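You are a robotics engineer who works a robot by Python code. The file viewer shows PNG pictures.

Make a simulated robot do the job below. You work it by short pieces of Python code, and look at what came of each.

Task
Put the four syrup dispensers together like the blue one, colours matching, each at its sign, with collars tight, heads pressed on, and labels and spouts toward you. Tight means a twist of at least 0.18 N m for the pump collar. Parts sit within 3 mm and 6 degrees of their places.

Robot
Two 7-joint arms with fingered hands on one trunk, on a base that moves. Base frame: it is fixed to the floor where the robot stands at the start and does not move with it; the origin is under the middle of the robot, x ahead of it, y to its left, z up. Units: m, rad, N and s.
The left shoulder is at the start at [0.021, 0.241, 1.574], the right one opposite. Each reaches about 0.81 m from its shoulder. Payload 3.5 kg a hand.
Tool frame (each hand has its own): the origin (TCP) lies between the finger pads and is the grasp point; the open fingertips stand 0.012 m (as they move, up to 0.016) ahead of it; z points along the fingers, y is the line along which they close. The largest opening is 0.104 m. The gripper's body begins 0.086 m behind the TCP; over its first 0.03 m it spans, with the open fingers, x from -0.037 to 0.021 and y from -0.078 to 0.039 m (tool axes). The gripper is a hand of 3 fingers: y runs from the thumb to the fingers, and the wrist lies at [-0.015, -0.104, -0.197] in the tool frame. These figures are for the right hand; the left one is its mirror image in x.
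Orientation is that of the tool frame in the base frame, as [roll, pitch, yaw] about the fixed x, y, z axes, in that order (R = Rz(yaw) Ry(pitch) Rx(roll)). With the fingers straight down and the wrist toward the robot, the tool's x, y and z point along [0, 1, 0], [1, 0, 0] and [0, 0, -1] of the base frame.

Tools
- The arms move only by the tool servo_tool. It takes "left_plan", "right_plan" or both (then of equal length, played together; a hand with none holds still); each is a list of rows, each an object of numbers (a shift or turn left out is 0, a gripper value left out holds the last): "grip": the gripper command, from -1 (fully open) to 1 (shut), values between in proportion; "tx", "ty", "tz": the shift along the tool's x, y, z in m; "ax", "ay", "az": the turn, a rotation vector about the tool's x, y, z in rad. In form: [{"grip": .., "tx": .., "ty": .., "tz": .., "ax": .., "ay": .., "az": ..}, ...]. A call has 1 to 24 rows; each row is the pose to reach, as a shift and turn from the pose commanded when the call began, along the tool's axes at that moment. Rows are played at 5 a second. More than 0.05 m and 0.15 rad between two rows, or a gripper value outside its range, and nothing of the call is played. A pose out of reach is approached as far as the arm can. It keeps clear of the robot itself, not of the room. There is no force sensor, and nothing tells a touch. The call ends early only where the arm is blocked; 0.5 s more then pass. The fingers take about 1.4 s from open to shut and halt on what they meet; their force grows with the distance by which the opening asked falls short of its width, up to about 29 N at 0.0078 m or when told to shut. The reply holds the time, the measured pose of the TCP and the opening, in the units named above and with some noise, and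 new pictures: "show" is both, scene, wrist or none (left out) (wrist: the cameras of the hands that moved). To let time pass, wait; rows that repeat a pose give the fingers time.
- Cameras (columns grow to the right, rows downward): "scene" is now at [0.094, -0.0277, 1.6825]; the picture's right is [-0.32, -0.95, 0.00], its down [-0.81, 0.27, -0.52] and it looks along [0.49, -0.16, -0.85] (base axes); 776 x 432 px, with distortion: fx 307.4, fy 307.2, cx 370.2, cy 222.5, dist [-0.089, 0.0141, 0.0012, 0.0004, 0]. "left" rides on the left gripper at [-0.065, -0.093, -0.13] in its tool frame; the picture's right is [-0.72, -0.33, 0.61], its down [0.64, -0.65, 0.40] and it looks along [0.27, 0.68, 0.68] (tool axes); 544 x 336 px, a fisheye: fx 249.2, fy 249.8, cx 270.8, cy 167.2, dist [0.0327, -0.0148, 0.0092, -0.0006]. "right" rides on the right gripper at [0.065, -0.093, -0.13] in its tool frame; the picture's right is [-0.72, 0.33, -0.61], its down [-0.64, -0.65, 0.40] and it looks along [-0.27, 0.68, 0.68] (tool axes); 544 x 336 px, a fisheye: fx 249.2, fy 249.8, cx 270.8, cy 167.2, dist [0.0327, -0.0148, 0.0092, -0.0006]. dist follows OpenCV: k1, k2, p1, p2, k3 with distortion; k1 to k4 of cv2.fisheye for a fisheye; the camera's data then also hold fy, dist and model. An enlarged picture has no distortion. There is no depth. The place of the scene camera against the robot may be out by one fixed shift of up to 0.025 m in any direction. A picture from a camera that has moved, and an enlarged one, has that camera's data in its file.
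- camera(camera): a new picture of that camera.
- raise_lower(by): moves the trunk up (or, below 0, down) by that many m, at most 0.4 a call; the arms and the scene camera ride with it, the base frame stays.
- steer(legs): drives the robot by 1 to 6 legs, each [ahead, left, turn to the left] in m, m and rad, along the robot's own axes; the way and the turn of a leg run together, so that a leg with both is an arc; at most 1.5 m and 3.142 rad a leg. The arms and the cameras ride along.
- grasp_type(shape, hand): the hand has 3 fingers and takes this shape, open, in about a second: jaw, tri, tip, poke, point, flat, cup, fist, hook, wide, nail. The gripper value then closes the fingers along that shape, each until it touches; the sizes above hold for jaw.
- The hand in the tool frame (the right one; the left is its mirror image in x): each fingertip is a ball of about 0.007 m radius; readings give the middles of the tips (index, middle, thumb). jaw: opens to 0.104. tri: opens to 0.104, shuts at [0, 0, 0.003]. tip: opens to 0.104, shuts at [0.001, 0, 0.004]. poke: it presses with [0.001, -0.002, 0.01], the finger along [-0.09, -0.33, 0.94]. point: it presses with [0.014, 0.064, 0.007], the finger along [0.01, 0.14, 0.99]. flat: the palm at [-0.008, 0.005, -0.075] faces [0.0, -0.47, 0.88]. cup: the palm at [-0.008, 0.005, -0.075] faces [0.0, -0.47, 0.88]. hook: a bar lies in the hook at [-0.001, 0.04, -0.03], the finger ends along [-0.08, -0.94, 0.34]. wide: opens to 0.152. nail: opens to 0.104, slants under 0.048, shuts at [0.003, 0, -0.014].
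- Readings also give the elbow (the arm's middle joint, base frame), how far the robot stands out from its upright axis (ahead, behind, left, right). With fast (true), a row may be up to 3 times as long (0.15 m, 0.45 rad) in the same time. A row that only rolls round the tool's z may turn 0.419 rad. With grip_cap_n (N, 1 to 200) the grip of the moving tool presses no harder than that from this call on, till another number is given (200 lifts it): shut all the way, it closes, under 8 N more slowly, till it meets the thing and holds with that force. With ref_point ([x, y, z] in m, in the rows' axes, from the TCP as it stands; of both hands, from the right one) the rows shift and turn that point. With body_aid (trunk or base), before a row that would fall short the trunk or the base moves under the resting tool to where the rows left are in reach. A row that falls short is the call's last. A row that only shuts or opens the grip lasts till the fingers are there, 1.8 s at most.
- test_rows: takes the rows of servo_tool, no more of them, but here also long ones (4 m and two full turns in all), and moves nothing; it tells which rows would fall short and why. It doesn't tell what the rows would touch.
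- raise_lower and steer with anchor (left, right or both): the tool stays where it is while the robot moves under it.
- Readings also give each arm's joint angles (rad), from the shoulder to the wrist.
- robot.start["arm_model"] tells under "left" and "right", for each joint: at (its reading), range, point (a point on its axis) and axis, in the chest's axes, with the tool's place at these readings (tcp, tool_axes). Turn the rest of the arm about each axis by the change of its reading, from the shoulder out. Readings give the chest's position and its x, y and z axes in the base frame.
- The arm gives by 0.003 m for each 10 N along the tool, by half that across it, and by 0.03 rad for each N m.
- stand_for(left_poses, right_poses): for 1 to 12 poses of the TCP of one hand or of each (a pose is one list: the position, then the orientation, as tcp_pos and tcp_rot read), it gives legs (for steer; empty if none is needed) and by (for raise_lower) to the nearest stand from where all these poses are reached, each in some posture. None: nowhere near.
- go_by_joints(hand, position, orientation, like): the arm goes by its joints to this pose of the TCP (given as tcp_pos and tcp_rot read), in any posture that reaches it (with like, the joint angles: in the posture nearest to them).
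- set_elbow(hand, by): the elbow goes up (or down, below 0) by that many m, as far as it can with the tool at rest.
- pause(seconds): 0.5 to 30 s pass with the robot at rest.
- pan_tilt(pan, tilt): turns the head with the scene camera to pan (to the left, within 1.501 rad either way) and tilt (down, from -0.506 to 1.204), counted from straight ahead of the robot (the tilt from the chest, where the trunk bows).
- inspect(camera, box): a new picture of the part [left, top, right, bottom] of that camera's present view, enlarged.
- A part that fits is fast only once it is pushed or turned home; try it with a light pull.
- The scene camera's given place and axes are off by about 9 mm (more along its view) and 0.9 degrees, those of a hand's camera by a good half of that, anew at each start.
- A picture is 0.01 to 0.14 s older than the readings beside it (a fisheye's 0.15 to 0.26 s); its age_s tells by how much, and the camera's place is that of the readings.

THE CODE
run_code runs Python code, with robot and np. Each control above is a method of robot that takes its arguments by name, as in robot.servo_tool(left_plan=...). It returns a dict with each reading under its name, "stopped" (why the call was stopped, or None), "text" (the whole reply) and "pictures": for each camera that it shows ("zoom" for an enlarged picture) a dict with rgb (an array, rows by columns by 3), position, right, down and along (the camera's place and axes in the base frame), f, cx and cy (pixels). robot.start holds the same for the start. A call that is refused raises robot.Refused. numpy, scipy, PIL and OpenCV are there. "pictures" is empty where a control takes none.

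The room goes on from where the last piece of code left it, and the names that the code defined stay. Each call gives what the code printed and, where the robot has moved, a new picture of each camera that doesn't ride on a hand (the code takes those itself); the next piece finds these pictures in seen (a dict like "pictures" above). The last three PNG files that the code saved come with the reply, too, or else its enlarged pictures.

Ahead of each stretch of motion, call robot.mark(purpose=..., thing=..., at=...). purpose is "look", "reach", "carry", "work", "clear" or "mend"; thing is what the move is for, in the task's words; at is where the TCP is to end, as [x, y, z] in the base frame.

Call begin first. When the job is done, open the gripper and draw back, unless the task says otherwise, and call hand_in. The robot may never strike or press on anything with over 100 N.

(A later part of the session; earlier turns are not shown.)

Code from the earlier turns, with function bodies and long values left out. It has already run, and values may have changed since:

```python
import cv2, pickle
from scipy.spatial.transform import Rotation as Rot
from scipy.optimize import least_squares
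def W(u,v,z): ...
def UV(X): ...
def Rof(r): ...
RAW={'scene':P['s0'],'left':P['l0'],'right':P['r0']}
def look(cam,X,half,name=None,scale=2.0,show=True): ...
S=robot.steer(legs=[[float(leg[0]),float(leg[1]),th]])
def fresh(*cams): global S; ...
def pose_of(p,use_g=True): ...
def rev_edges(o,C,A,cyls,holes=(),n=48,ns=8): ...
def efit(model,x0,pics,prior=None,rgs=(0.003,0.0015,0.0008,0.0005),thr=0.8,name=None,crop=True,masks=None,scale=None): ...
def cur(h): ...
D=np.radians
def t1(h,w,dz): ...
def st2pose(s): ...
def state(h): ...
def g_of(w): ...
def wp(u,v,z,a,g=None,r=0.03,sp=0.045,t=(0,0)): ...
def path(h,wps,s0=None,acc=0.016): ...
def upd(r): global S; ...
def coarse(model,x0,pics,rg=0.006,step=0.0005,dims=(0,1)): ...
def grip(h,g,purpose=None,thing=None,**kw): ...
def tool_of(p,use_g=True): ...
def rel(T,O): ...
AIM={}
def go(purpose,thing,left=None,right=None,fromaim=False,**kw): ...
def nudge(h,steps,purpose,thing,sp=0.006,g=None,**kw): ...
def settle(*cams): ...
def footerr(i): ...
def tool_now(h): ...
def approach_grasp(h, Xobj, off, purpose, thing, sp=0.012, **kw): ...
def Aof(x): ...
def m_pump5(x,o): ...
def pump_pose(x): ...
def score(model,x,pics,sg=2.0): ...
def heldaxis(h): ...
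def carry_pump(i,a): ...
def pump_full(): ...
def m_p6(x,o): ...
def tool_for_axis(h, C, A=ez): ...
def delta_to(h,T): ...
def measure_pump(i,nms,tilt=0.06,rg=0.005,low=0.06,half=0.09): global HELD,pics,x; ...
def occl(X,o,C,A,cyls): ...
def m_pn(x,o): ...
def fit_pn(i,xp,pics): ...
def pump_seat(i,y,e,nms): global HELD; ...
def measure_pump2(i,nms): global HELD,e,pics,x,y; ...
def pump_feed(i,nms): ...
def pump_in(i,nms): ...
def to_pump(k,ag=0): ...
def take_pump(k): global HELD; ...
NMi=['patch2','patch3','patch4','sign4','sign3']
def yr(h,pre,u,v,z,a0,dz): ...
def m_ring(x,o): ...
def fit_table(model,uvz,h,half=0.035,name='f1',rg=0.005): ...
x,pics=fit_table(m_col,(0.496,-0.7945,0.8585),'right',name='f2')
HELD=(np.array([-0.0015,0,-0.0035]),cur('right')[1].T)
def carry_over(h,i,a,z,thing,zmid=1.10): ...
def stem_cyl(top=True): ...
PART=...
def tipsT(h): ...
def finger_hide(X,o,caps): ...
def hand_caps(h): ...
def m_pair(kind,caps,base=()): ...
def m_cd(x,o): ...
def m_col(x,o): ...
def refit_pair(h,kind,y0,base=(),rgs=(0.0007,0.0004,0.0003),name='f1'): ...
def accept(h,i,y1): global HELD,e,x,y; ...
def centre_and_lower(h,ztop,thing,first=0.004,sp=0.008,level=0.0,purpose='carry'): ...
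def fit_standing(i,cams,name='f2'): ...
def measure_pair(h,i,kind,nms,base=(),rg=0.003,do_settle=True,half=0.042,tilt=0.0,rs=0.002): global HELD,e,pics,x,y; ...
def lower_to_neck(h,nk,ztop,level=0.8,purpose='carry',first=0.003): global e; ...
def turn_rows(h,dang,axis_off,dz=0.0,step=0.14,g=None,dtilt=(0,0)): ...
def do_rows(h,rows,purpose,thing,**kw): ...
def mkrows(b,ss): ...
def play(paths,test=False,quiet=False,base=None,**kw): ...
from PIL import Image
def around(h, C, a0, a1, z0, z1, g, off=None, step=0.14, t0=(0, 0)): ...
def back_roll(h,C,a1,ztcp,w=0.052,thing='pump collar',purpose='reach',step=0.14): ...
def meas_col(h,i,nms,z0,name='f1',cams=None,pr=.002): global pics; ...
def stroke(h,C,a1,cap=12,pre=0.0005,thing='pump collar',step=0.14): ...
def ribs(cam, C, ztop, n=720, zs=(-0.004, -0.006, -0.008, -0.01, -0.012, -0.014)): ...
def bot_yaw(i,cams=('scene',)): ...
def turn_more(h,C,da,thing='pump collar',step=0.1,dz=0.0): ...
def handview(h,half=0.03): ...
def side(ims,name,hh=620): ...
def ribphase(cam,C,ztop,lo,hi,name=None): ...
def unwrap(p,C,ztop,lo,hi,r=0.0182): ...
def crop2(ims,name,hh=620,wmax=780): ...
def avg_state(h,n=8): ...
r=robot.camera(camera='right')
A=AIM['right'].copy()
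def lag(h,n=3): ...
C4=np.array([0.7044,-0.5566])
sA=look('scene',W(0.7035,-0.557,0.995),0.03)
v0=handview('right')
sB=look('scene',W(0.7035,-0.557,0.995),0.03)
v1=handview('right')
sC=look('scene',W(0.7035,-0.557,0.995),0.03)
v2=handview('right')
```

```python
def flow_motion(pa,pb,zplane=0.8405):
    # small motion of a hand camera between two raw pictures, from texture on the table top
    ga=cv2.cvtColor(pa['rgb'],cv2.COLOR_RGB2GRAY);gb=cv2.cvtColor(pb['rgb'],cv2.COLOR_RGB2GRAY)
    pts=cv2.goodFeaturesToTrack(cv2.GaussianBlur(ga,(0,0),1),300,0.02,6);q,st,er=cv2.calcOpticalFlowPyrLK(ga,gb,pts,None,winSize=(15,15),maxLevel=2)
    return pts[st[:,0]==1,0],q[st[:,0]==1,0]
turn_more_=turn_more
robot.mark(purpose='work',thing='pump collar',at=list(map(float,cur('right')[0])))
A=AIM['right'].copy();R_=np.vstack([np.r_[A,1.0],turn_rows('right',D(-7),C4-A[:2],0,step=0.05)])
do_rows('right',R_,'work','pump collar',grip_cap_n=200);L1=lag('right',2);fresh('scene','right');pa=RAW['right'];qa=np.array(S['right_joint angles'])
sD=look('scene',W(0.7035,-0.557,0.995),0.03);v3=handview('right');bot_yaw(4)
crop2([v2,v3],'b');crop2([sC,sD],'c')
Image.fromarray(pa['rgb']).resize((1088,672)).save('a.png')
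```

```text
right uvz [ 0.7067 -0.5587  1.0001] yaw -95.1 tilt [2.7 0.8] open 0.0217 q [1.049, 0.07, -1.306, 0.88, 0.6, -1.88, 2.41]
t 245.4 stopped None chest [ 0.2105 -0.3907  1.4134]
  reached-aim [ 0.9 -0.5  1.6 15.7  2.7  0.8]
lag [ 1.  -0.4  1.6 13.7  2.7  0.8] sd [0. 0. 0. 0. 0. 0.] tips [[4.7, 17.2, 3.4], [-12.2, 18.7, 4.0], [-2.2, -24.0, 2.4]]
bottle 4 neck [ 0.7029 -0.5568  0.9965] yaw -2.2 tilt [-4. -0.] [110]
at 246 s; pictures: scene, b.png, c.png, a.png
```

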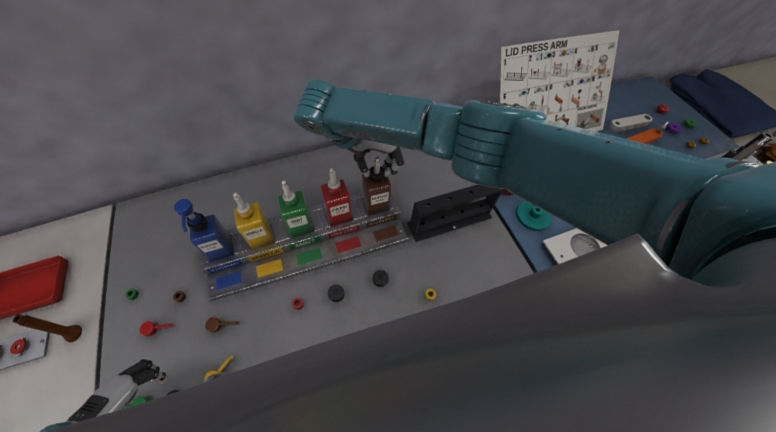

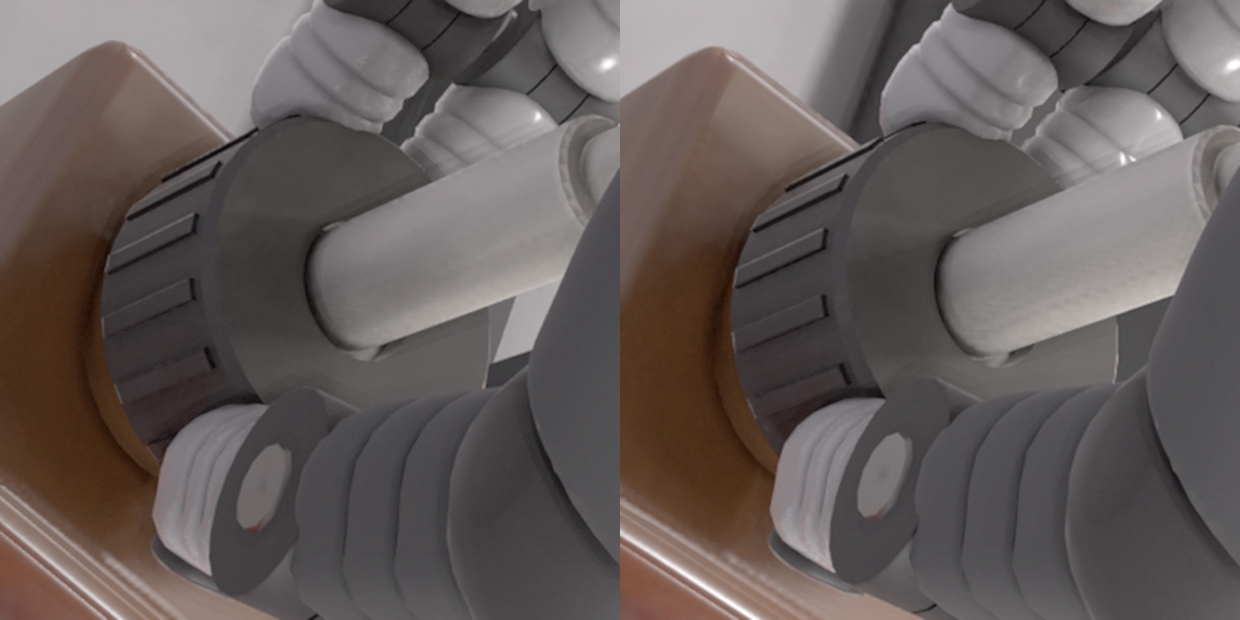

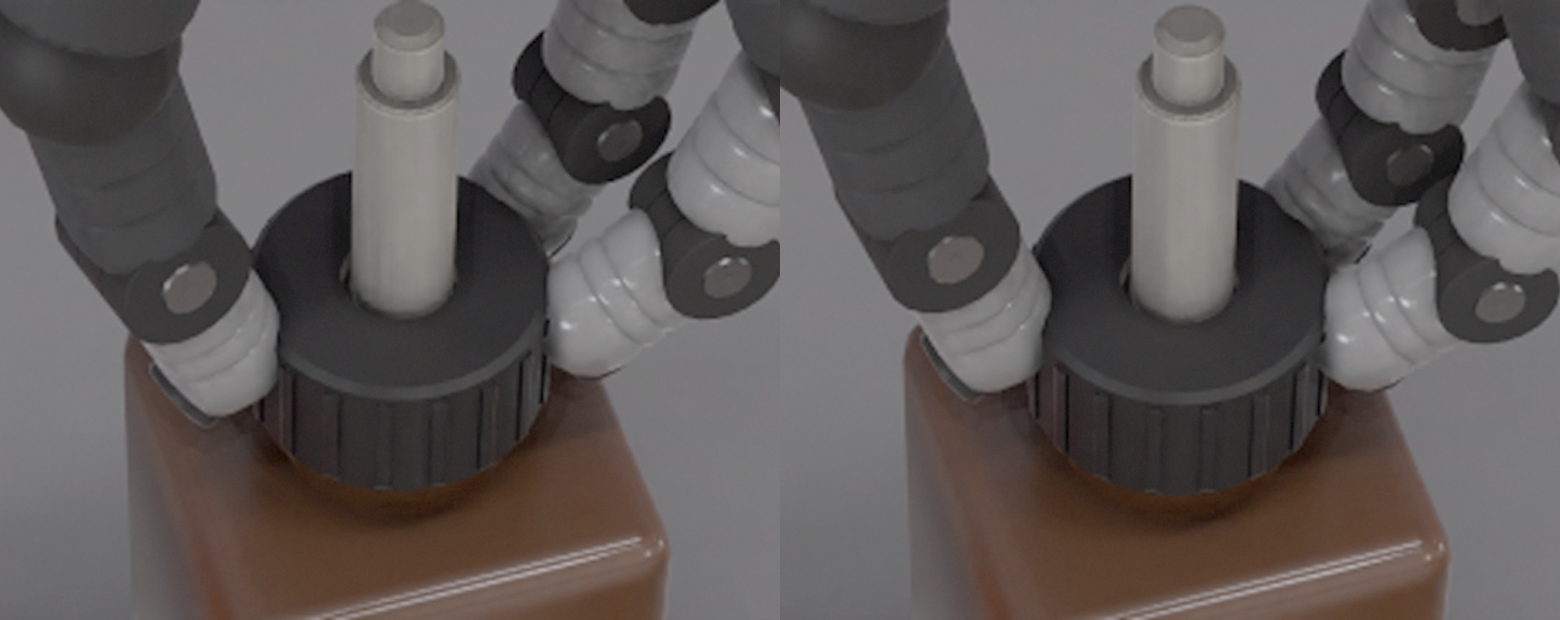

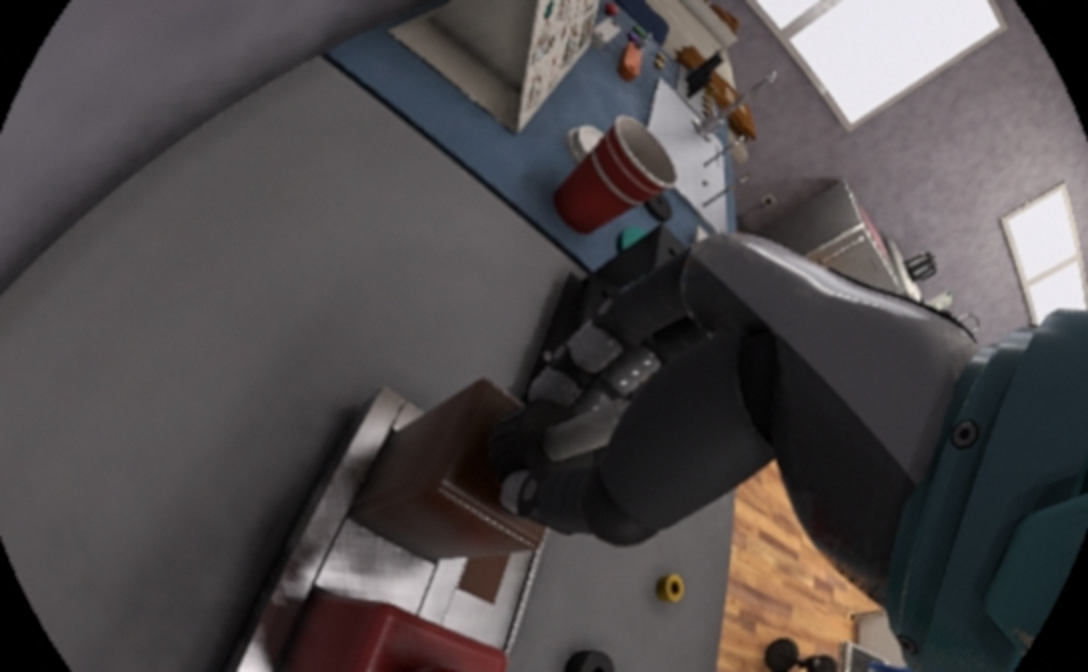

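```python
def rays(p,uv):
    K=np.array([[p['f'],0,p['cx']],[0,p.get('fy',p['f']),p['cy']],[0,0,1.]]);d=np.array([0.0327,-0.0148,0.0092,-0.0006])
    x=(uv[:,0]-p['cx'])/p['f'];y_=(uv[:,1]-p['cy'])/p.get('fy',p['f']);td=np.hypot(x,y_);t=td.copy()
    for k in range(8): t=td/(1+d[0]*t**2+d[1]*t**4+d[2]*t**6+d[3]*t**8)
    return np.c_[np.sin(t)*x/td,np.sin(t)*y_/td,np.cos(t)]
def springback(pa,pb):
    a,b=flow_motion(pa,pb);o,R=pose_of(pa);ra,rb=rays(pa,a)@R.T,rays(pa,b)@R.T
    # depth: table plane where the ray meets it within the table, else far
    s=np.where(ra[:,2]<-0.05,(0.8405-o[2])/np.minimum(ra[:,2],-0.05),9);X=o+ra*s[:,None];u=np.array([UV(x) for x in X])[:,0];s=np.where((u<0.34)|(s>2),2.5,s)
    mv=np.linalg.norm(a-b,axis=1);ok=mv<8
    def f(z):
        d=ra*s[:,None]-z[3:];d/=np.linalg.norm(d,axis=1)[:,None];return ((Rot.from_rotvec(z[:3]).inv().apply(d)-rb)[ok]).ravel()*250
    Xt=(ra*s[:,None]);tl=tool_of(pa);rt=ra@tl[1]
    hand=(rt@np.array([-0.065*np.sign(1 if pa['cam']=='right' else -1),0.07,0.03])/0.1>0.62)
    ok&=~hand
    z=least_squares(f,np.zeros(6),loss='cauchy',f_scale=0.2,x_scale=1e-3).x
    print('n',ok.sum(),'turn mrad',np.round(z[:3]*1000,1),'-> twist %.2f N m'%(-z[2]/0.03),'shift',np.round(z[3:]*1000,1),'med res',np.median(abs(f(z))));return z
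def open_only(h,w,purpose='clear',thing='pump collar'):
    robot.mark(purpose=purpose,thing=thing,at=list(map(float,cur(h)[0])));grip(h,g_of(w))
open_only('right',0.058);settle('right','scene');pb=RAW['right']
print(np.round((state('right')-AIM['right'])*1000,1));springback(pa,pb);bot_yaw(4)
```

```text
right uvz [ 0.7058 -0.5586  1.0006] yaw -96.0 tilt [4.  3.6] open 0.0577 q [1.049, 0.066, -1.3, 0.873, 0.604, -1.887, 2.423]
t 247.8 stopped None chest [ 0.21   -0.3906  1.4134]
[[0.0061, 0.0371, 0.0041], [-0.0115, 0.0359, 0.0032], [0.0004, -0.0377, 0.0036]]
[ 0.  -0.4  2.1  0.7  3.8  1.6]
n 28 turn mrad [ 0.  0. -5.] -> twist 0.17 N m shift [-0.4  0.1  0.2] med res 0.2500854197949737
bottle 4 neck [ 0.7038 -0.5571  0.9965] yaw -1.7 tilt [-1.  4.] [115]
at 248 s; pictures: scene, 1359_zoom.png
```

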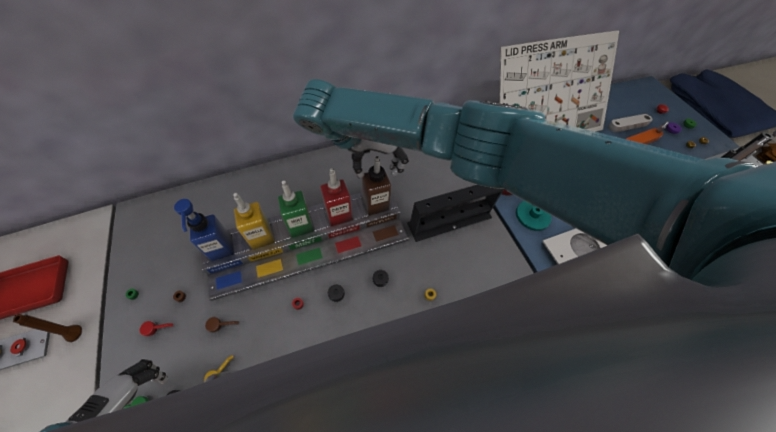

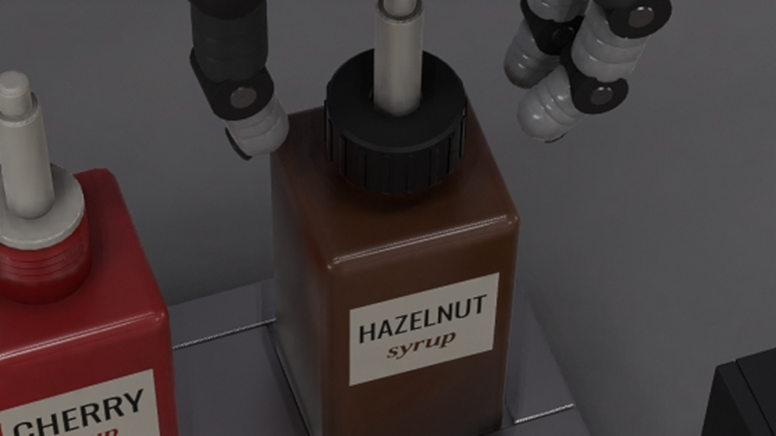

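```python
a_,b_=flow_motion(pa,pb);o,R=pose_of(pa);ra,rb=rays(pa,a_)@R.T,rays(pa,b_)@R.T
da=np.arctan2(rb[:,1],rb[:,0])-np.arctan2(ra[:,1],ra[:,0])
for k in np.argsort(-ra[:,2])[:45]: print(a_[k],np.round(b_[k]-a_[k],2),'elev %.0f'%np.degrees(np.arcsin(ra[k,2])),'daz %.1f'%(da[k]*1000))
```

```text
[508.   1.] [ 0.03 -0.1 ] elev 21 daz 0.2
[542.  66.] [ -8.89 -20.61] elev 20 daz 73.9
[494.   1.] [0.29 1.33] elev 19 daz -4.2
[498.  12.] [-2.31 -4.04] elev 18 daz 15.6
[531.  94.] [-1.83 -4.6 ] elev 16 daz 16.4
[537. 126.] [-1.56 -4.38] elev 14 daz 15.4
[542. 143.] [-0.94  3.73] elev 13 daz -9.5
[537. 132.] [-1.61 -4.51] elev 13 daz 15.9
[541. 152.] [-1.5  -0.26] elev 12 daz 3.1
[511. 103.] [-2.34 -4.15] elev 11 daz 16.2
[529. 155.] [-0.09  0.24] elev 10 daz -0.6
[503. 110.] [-2.2  -4.19] elev 9 daz 16.2
[514. 141.] [-2.02 -4.2 ] elev 8 daz 15.9
[519. 160.] [-0.47  0.49] elev 7 daz -0.8
[540. 245.] [ 0.04 -0.09] elev 6 daz 0.2
[514. 167.] [-0.19  0.36] elev 6 daz -0.8
[418.   1.] [-7.76 -0.23] elev 6 daz 16.8
[542. 267.] [0.03 0.15] elev 6 daz -0.5
[512. 173.] [-0.11  0.43] elev 5 daz -1.2
[407.   1.] [-6.73 -0.77] elev 4 daz 16.4
[497. 173.] [-0.04  0.37] elev 2 daz -1.1
[489. 162.] [0.02 0.09] elev 1 daz -0.3
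[400.  11.] [-4.75 -2.12] elev 1 daz 16.2
[485. 156.] [-0.38 -0.38] elev 1 daz 1.8
[487. 170.] [-0.18 -0.14] elev 0 daz 0.7
[487. 179.] [-0.23  0.44] elev -0 daz -1.1
[464. 127.] [-2.07 -3.91] elev -0 daz 15.8
[480. 163.] [-0.18 -0.2 ] elev -0 daz 0.9
[474. 149.] [-2.92 -2.15] elev -0 daz 11.6
[396.  20.] [-2.9  -3.64] elev -1 daz 16.7
[425.  60.] [-2.54 -3.5 ] elev -1 daz 15.5
[390.  13.] [-2.91 -3.43] elev -1 daz 16.1
[467. 135.] [-2.1  -4.09] elev -1 daz 16.4
[379.   1.] [-0.01  0.02] elev -1 daz -0.0
[411.  45.] [-2.63 -3.45] elev -1 daz 15.6
[515. 318.] [0.05 0.12] elev -1 daz -0.4
[470. 157.] [-1.79 -1.33] elev -2 daz 7.1
[466. 150.] [-1.02 -0.93] elev -2 daz 4.6
[458. 136.] [-1.85 -4.17] elev -2 daz 16.4
[508. 334.] [ 0.51 -0.9 ] elev -3 daz 2.6
[453. 130.] [-1.9  -4.12] elev -3 daz 16.4
[459. 148.] [-0.16 -0.54] elev -3 daz 2.0
[448. 126.] [-1.94 -4.05] elev -3 daz 16.3
[462. 158.] [1.66 0.38] elev -4 daz -3.9
[453. 141.] [-1.79 -3.96] elev -4 daz 15.8
at 248 s; pictures: none, as the robot has not moved
```

```python
def springback(pa,pb):
    a,b=flow_motion(pa,pb);o,R=pose_of(pa);ra,rb=rays(pa,a)@R.T,rays(pa,b)@R.T
    da=(np.arctan2(rb[:,1],rb[:,0])-np.arctan2(ra[:,1],ra[:,0]))*1000;m=(ra[:,2]>-0.25)&(abs(da)>2.5)&(abs(da)<40)
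    print('spring-back mrad',np.round(np.percentile(da[m],[25,50,75]),1) if m.sum() else None,'n',m.sum())
springback(pa,pb)
def trypath(h,ws,fromaim=False):
    p=path(h,ws,AIM[h] if fromaim else None);t,n=play({h:p},test=True,base={h:st2pose(AIM[h])} if fromaim else None);return t[:260],n
s=state('right')
for a in (30,50,70):
    ws=[wp(s[0],s[1],1.075,-96,r=0.015,sp=0.03,g=g_of(0.06)),wp(0.60,-0.53,1.09,-20,r=0.06),wp(0.5192,-0.5045,1.0,a,r=0.05),wp(0.5192,-0.5045,0.855,a)]
    print(a,trypath('right',ws))
for a1 in (100,110,120): print(a1,t1('right',[(s[0],s[1],1.08,-96),(0.66,-0.5,1.09,0),(0.703,-0.459,1.09,a1),(0.703,-0.459,1.0,a1)],0))
for a0 in (-70,-80,-90,-100): print(a0,t1('right',[(s[0],s[1],1.08,-96),(0.66,-0.5,1.09,0),(0.703,-0.459,1.0,0),(0.703,-0.459,1.0,a0)],0))
```

```text
spring-back mrad [15.6 16.2 16.5] n 80
30 ('every row is in reach', 23)
50 ('every row is in reach', 26)
70 ('every row is in reach', 28)
100 right hand would fall short: row 3, 4 (row 3: joint 6 at its end; short by 0.03 m and 2.147 rad
110 right hand would fall short: row 3, 4 (row 3: the arm is stretched; short by 0.029 m and 1.99 rad
120 right hand would fall short: row 3, 4 (row 3: joint 6 at its end; short by 0.027 m and 1.85 rad; the last pose is in reach with the trunk moved by -0.15 m
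-70 every row is in reach
-80 every row is in reach
-90 every row is in reach
-100 right hand would fall short: row 4 (row 4: joint 2 at its end; short by 0.001 m and 0.105 rad; the last pose is in reach with the trunk moved by -0.15 m
at 248 s; pictures: scene
```

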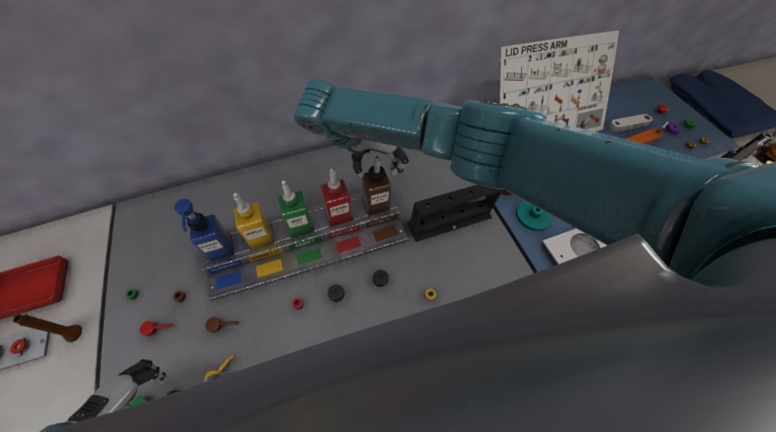

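```python
s=state('right')
go('reach','pump collar',right=[wp(s[0],s[1],1.075,-96,r=0.015,sp=0.03,g=g_of(0.06)),wp(0.60,-0.53,1.09,-20,r=0.06),wp(0.5192,-0.5045,1.0,50,r=0.05),wp(0.5192,-0.5045,0.925,50)],fromaim=True)
settle('right','scene');xc,_=fit_table(m_col,(0.5192,-0.5045,0.8585),'right')
for a1 in (100,110,120): print(a1,trypath('right',[wp(0.53,-0.5,1.0,55),wp(0.703,-0.459,1.09,a1),wp(0.703,-0.459,1.0,a1)]))
for a0 in (-80,-90,-95): print(a0,trypath('right',[wp(0.53,-0.5,1.0,55),wp(0.703,-0.459,1.09,100),wp(0.703,-0.459,1.0,100),wp(0.703,-0.459,1.0,a0)]))
```

```text
right uvz [ 0.5187 -0.5056  0.9263] yaw 49.9 tilt [-3.3  0.1] open 0.0591 q [1.155, 0.716, -2.152, 1.939, 0.059, -0.586, 1.258]
t 253.5 stopped None chest [ 0.21   -0.3906  1.4139]
  reached-aim [-0.5 -1.1  1.3 -2.5 -3.3  0.1]
part [ 0.5182 -0.5051  0.8597] [151]
100 ('every row is in reach', 11)
110 ('every row is in reach', 13)
120 ('right hand would fall short: row 14 (row 14: the arm is stretched; short by 0.011 m and 0.0 rad; the last pose is in reach with the trunk moved by -0.15 m; with body_aid the robot looks for a place from which the rows are in reach)', 14)
-80 ('every row is in reach', 33)
-90 ('every row is in reach', 35)
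-95 ('every row is in reach', 35)
at 254 s; pictures: scene, f1.png
```

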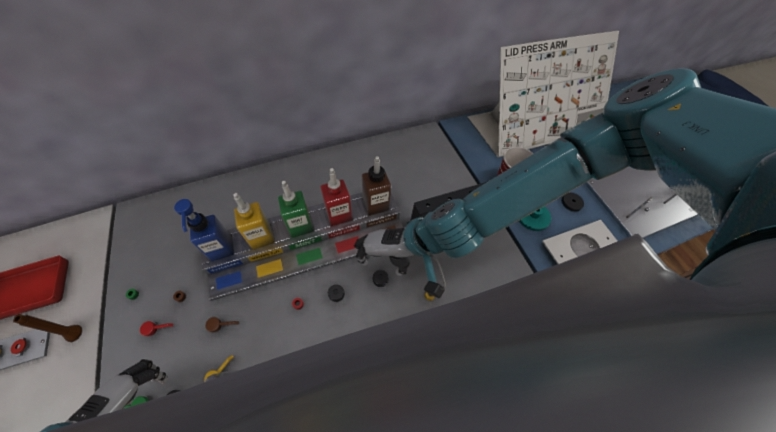

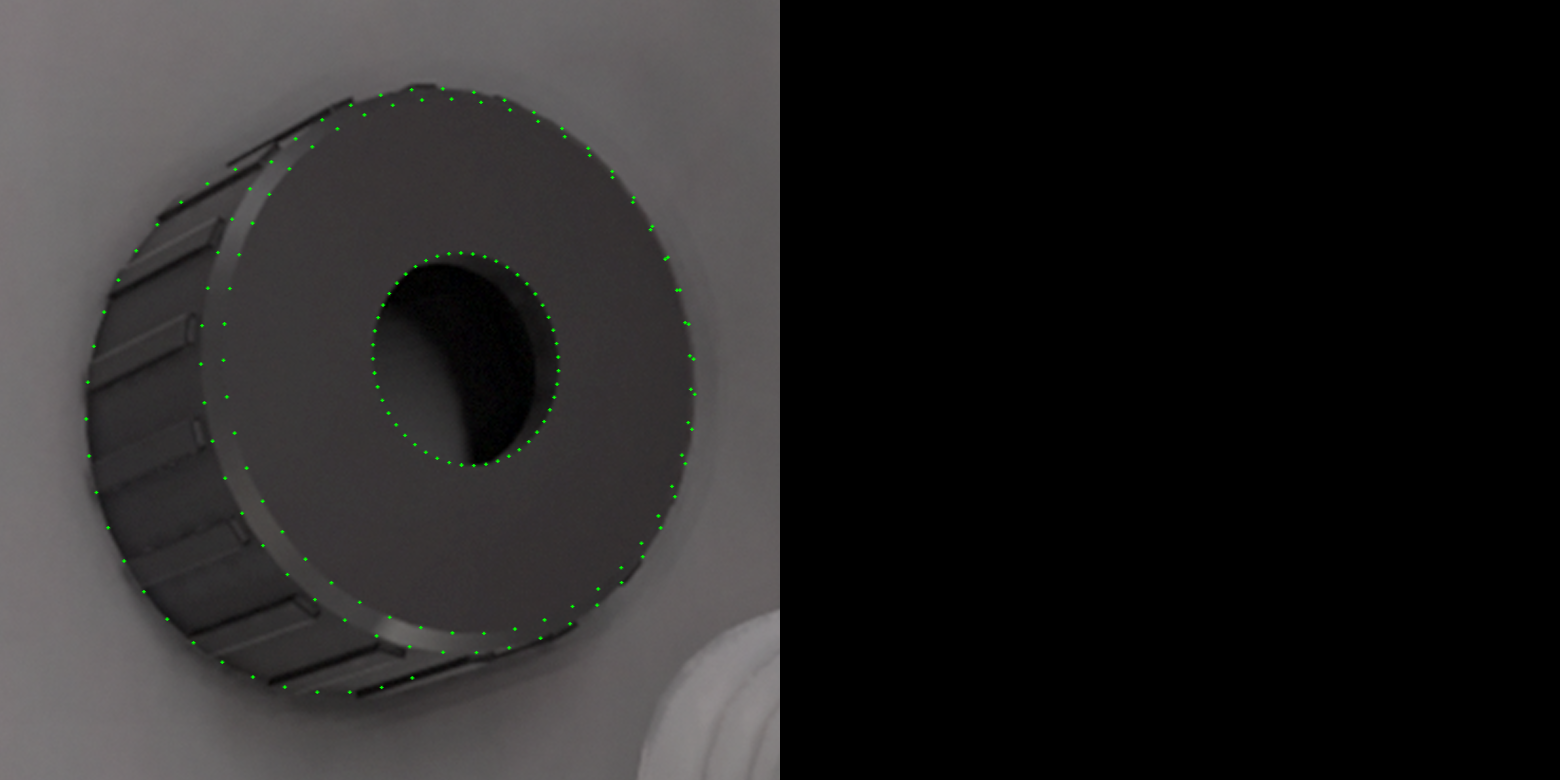

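```python
top=W(0.5186,-0.5048,0.859)
approach_grasp('right',top,[-0.0015,0,-0.0035],'reach','pump collar',sp=0.02)
grip('right',1,grip_cap_n=12)
X,R=tool_now('right');HELD=(np.array([-0.0025,-0.0015,-(0.8585-UV(X)[2])]),HELD[1]);print(HELD[0],R.T@(top-X))
settle('right');look('right',top,0.04,'b',1.3)
```

```text
shift [ -1.4124   2.233  -70.8539]
right uvz [ 0.5174 -0.5029  0.8566] yaw 49.7 tilt [-2.6  0.9] open 0.0591 q [0.955, 0.625, -2.084, 1.674, -0.101, -0.483, 1.332]
t 255.5 stopped None chest [ 0.21   -0.3906  1.4138]
  reached-aim [-0.4 -0.6  2.5 -4.5 -2.6  0.9]
right uvz [ 0.5173 -0.503   0.8567] yaw 49.7 tilt [-3.9 -0.6] open 0.0271 q [0.955, 0.625, -2.084, 1.676, -0.101, -0.483, 1.332]
t 257.2 stopped None chest [ 0.21   -0.3906  1.4137]
[[0.0056, 0.0183, 0.0042], [-0.0107, 0.0178, 0.0032], [0.0, -0.0266, 0.0033]]
[-0.0025 -0.0015  0.0679] [0.0012 0.0009 0.0673]
at 258 s; pictures: scene, b.png
```

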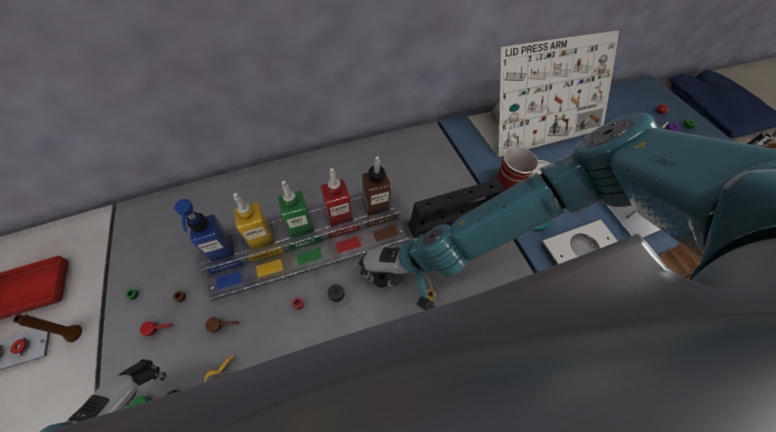

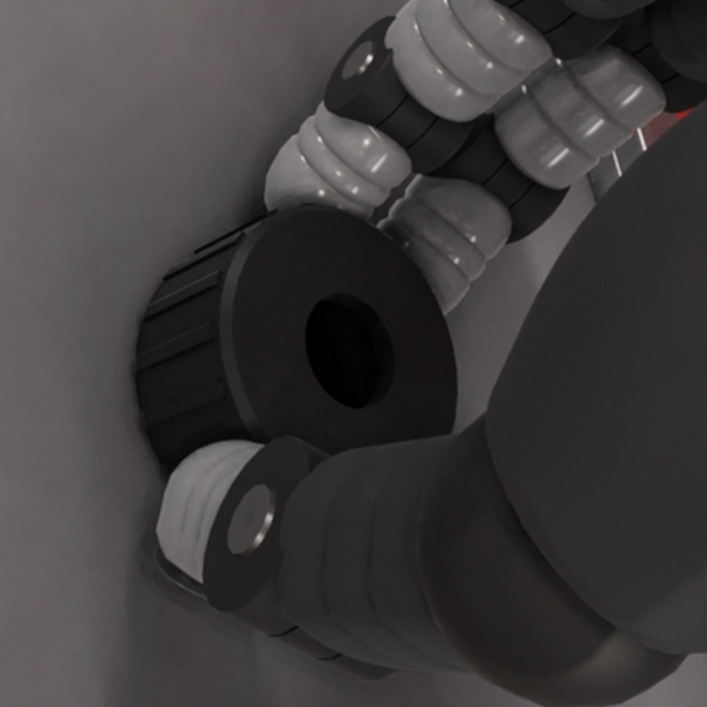

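```python
def held_from_table(h,kind,uvz,half=0.035,rg=0.004):
    global HELD,pics
    pics=[look(h,W(*uvz),half)];caps=hand_caps(h);cy,ho=PART[kind];hh={}
    def m(x,o):
        X,T,v=rev_edges(o,W(*x[:3]),Aof(x),cy,holes=ho)
        if 0 not in hh: hh[0]=finger_hide(X,o,caps)
        return X,T,v&~hh[0]
    x=coarse(m,[*uvz,0,0],pics,rg,0.0005);x=efit(m,x,pics,prior=[.003,.003,.001,.02,.02],rgs=(0.001,0.0006,0.0004),name='f1')
    HELD=rel(tool_of(pics[0]),pump_pose(x));print('part',np.round(x,4),'held',np.round(HELD[0]*1000,1));return x
held_from_table('right','col',(0.5186,-0.5048,0.859))
NC=['patch2','patch3','patch4','sign2','sign3','sign4']
carry_over('right',3,105,1.073,'pump collar')
measure_pair('right',3,'col',NC,tilt=0.03)
```

```text
part [ 0.5168 -0.5068  0.8594 -0.0006  0.0172] held [-2.4 -2.7 -3.3]
right uvz [ 0.6991 -0.4565  1.0687] yaw 105.2 tilt [3.2 1.9] open 0.026 q [1.103, 0.264, -1.093, 0.967, 1.623, -1.372, -1.321]
t 262.0 stopped None chest [ 0.2101 -0.3904  1.413 ]
  reached-aim [-0.9  0.3 -1.   3.8  3.2  1.9]
('right', 'g79') [ 0.2  0.3  0.3  0.8 -0.4 -0.1] rms 0.64 n 12
('scene', 'g79') [ 0.  -0.  -0.  -0.  -0.  -0.1] rms 0.21 n 24
part [ 0.7036 -0.4598  1.0714] tilt [ 7. 34.] stem [ 0.7032 -0.4594] [0. 5.] [204, 250] 
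 stem step - part top [ -0.26   0.34 -35.46] held [-3.1 -3.2 -2.3] [[0.006, 0.0171, 0.004], [-0.0107, 0.0178, 0.0032], [0.001, -0.0262, 0.0025]]
at 263 s; pictures: scene, f1.png
```

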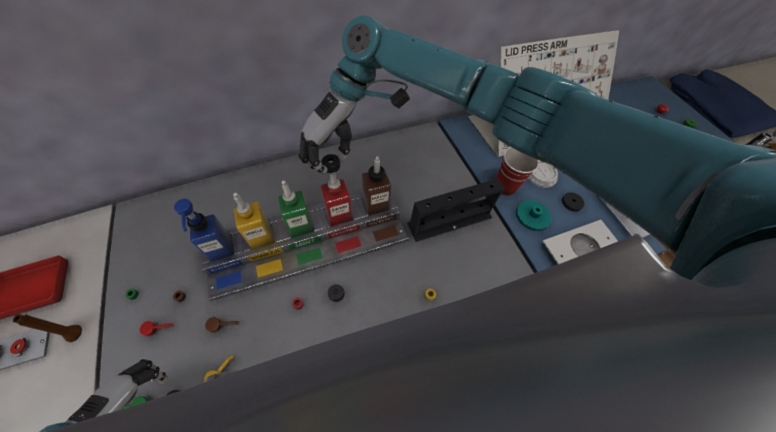

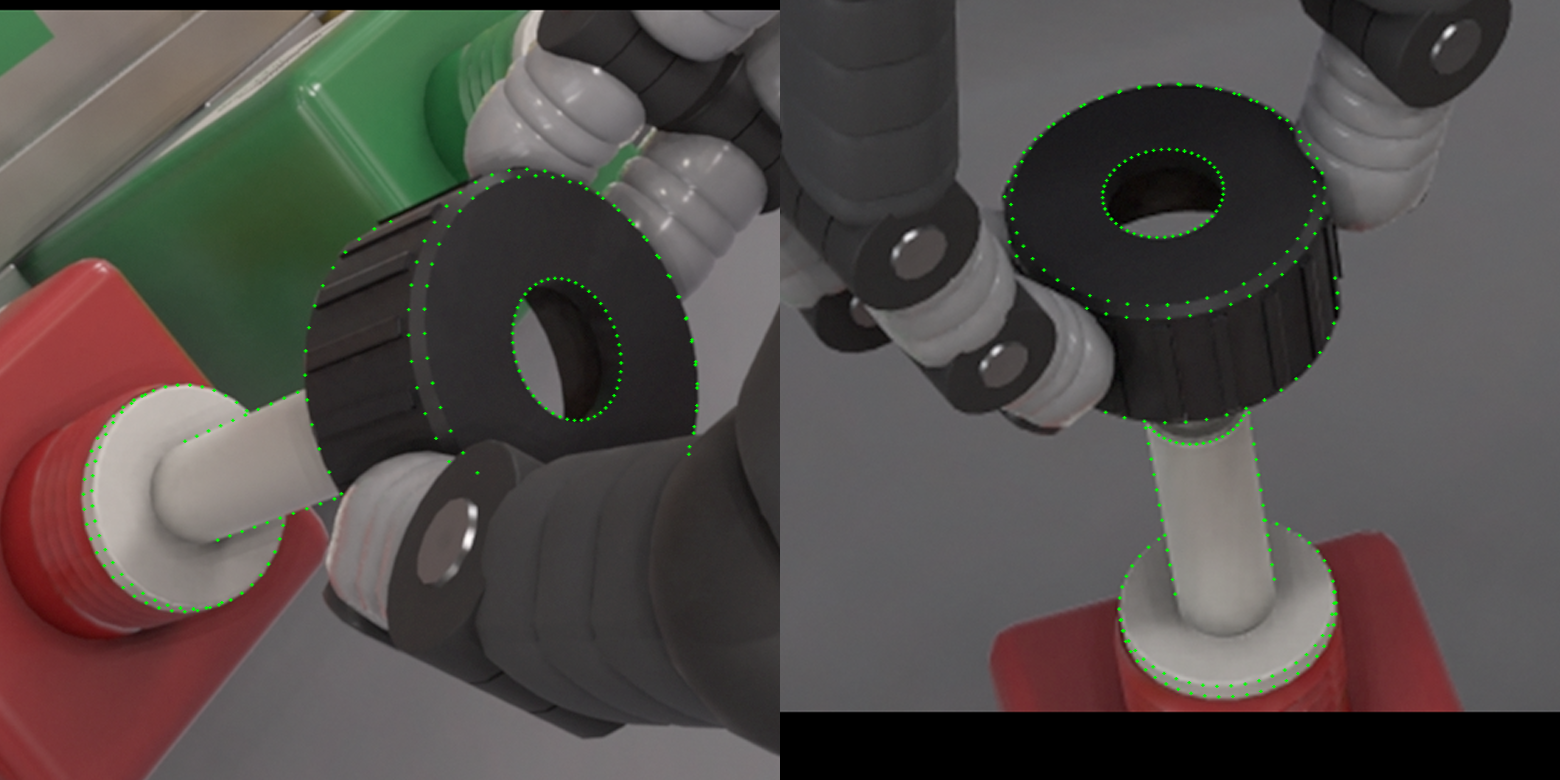

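```python
centre_and_lower('right',1.0425,'pump collar',level=1.0)
measure_pair('right',3,'col',NC)
```

```text
right uvz [ 0.6994 -0.4577  1.0398] yaw 105.2 tilt [ -1.6 -30.5] open 0.026 q [1.056, 0.253, -1.098, 0.944, 1.588, -1.312, -1.372]
t 263.8 stopped None chest [ 0.2101 -0.3905  1.413 ]
  reached-aim [-0.5 -1.2 -0.9  3.6  5.2  3.3]
('right', 'g80') [-0.1  0.2  0.3  0.4  0.3  0.9] rms 0.74 n 12
('scene', 'g80') [ 0.   0.  -0.   0.   0.   0.1] rms 0.19 n 24
part [ 0.7036 -0.459   1.0423] tilt [5. 2.] stem [ 0.703  -0.4596] [-0.  2.] [175, 203] 
 stem step - part top [-0.49 -0.57 -6.39] held [-3.2 -3.1 -2.3] [[0.006, 0.0171, 0.004], [-0.0107, 0.0178, 0.0032], [0.001, -0.0262, 0.0025]]
at 264 s; pictures: scene, f1.png
```

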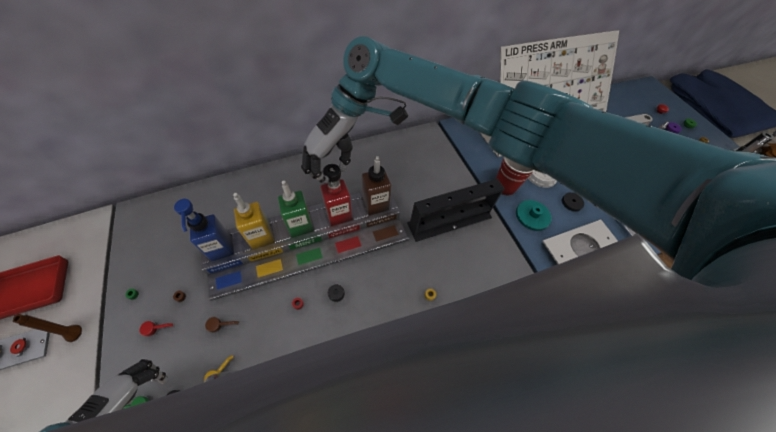

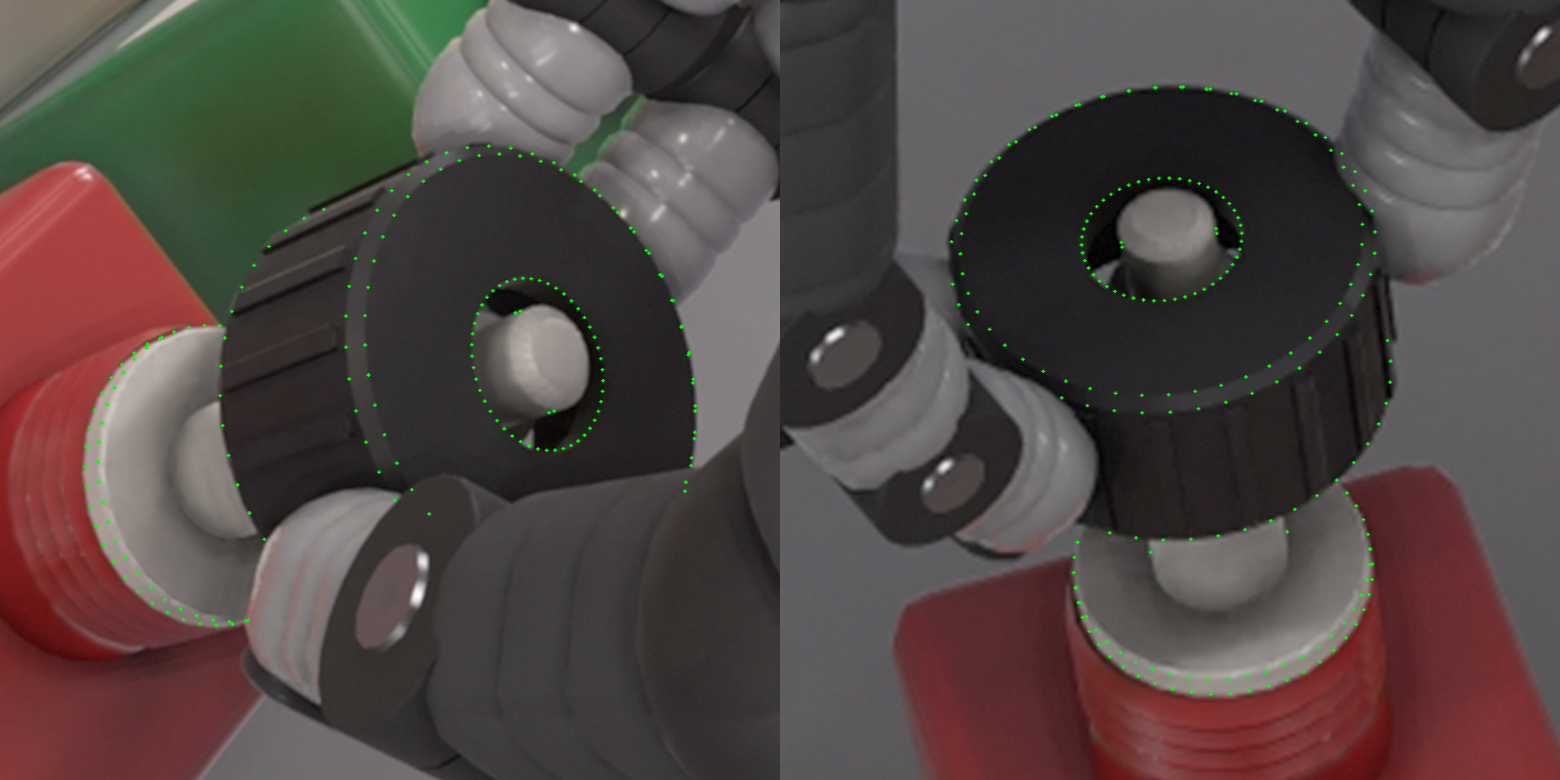

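```python
nk=fit_standing(3,('scene','right'))
centre_and_lower('right',1.027,'pump collar',first=0.002,sp=0.006)
measure_pair('right',3,'col',NC)
nk=fit_standing(3,('scene','right'))
```

```text
bottle 3 neck [ 0.703  -0.4587  0.9965] yaw 0.3 tilt [-0.  4.] [125, 122]
right uvz [ 0.699  -0.4561  1.0255] yaw 105.2 tilt [ -1.4 -31.5] open 0.026 q [1.038, 0.236, -1.098, 0.904, 1.581, -1.295, -1.407]
t 265.2 stopped None chest [ 0.2101 -0.3905  1.413 ]
  reached-aim [-0.4  1.   0.1  3.6  5.4  2.3]
('right', 'g81') [ 0.1  0.6  0.2  0.9 -0.3  1.1] rms 0.74 n 12
('scene', 'g81') [ 0.   0.  -0.1  0.   0.   0. ] rms 0.21 n 24
part [ 0.7027 -0.4587  1.0273] tilt [3. 3.] stem [ 0.7027 -0.4593] [ 3. 13.] [152, 201] 
 stem step - part top [ 0.48 -0.74  8.6 ] held [-3.3 -3.1 -2.3] [[0.006, 0.0171, 0.004], [-0.0107, 0.0178, 0.0032], [0.001, -0.0262, 0.0025]]
bottle 3 neck [ 0.7028 -0.4587  0.9966] yaw 0.3 tilt [-1.  3.] [124, 126]
at 266 s; pictures: scene, f1.png, f2.png
```

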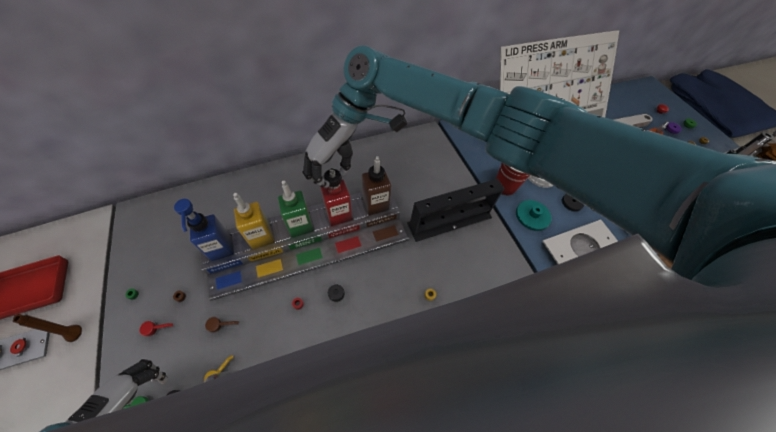

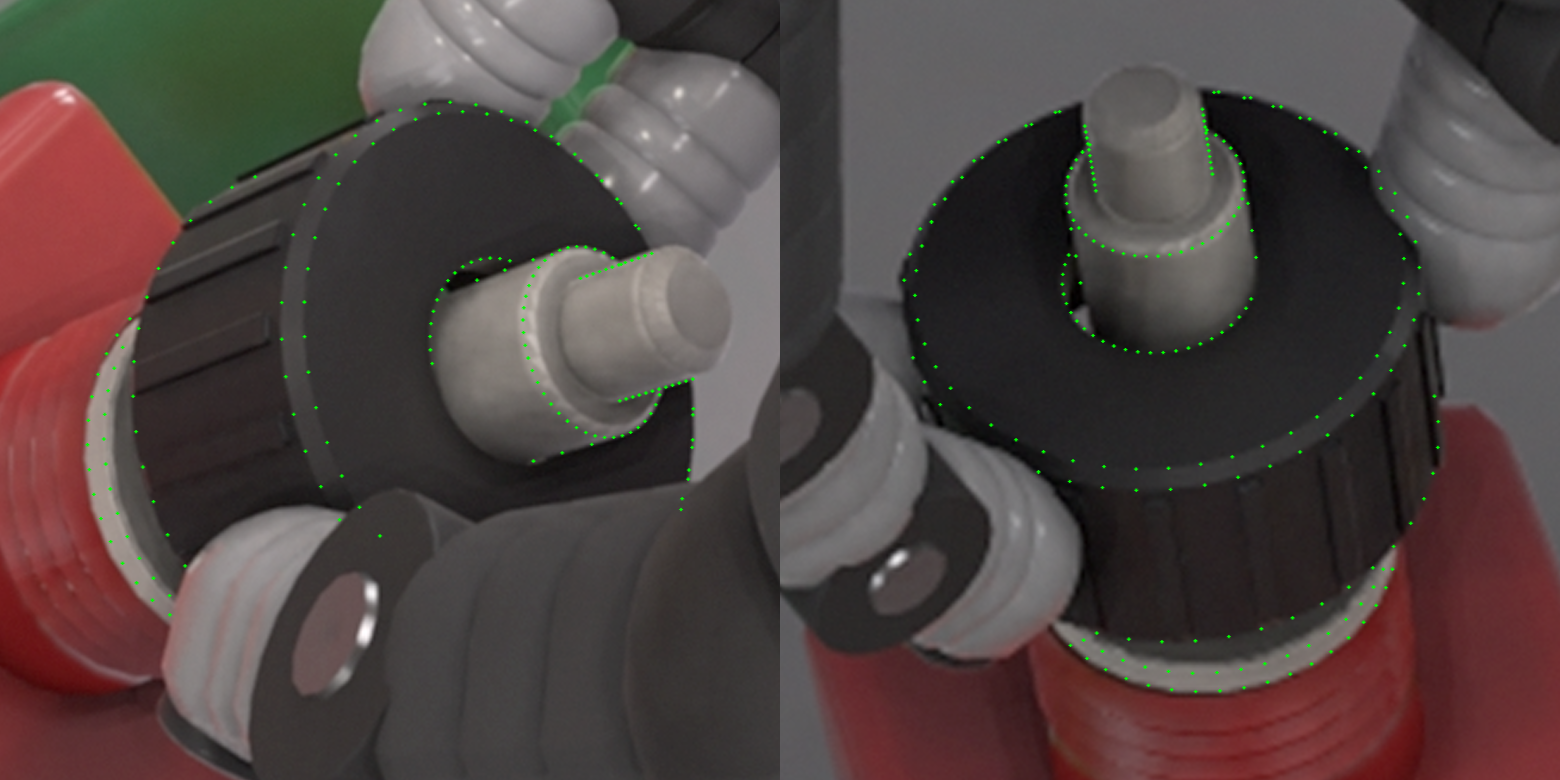

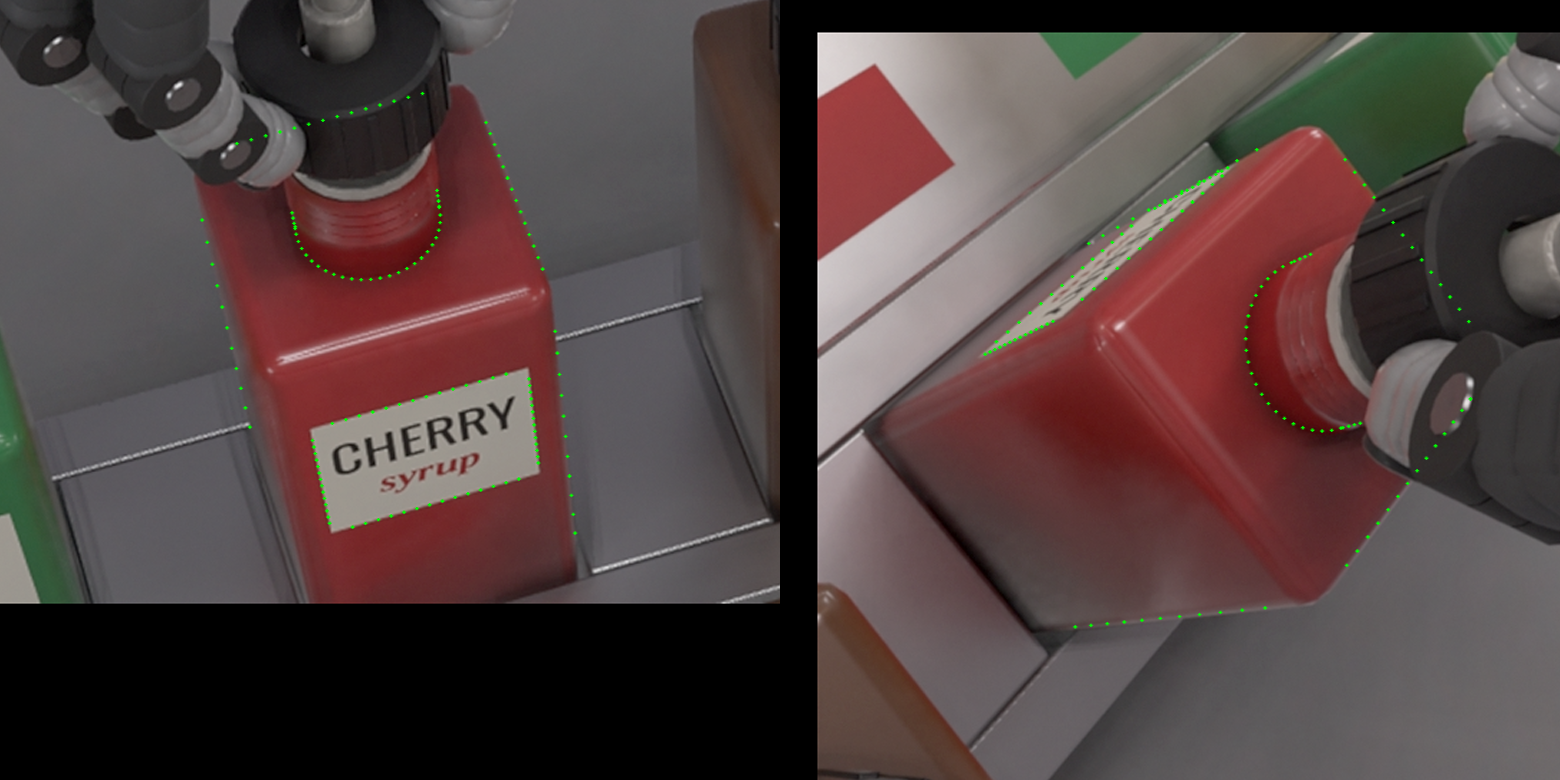

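```python
nudge('right',[[0,0,1.0062-x[2]]],'carry','pump collar',sp=0.005)
measure_pair('right',3,'col',NC,base=(1.0,))
```

```text
right uvz [ 0.6985 -0.458   1.0053] yaw 105.2 tilt [  0.1 -33.1] open 0.0271 q [1.019, 0.204, -1.094, 0.827, 1.576, -1.274, -1.468]
t 267.2 stopped None chest [ 0.2097 -0.3906  1.4131]
  reached-aim [-0.9 -0.9  1.   3.6  6.9  0.6]
('right', 'g82') [ 0.2 -1.   0.6 -0.9  0.  -0. ] rms 0.89 n 12
('scene', 'g82') [ 0.  -0.   0.  -0.1 -0.   0.3] rms 0.22 n 24
part [ 0.7029 -0.4586  1.0083] tilt [0. 3.] stem [ 0.7032 -0.459 ] [1. 4.] [126, 171] 
 stem step - part top [ 0.41 -0.44 27.56] held [-3.2 -3.1 -3.3] [[0.0042, 0.0193, 0.0039], [-0.0107, 0.0178, 0.0032], [0.0009, -0.0246, 0.0038]]
at 268 s; pictures: scene, f1.png
```

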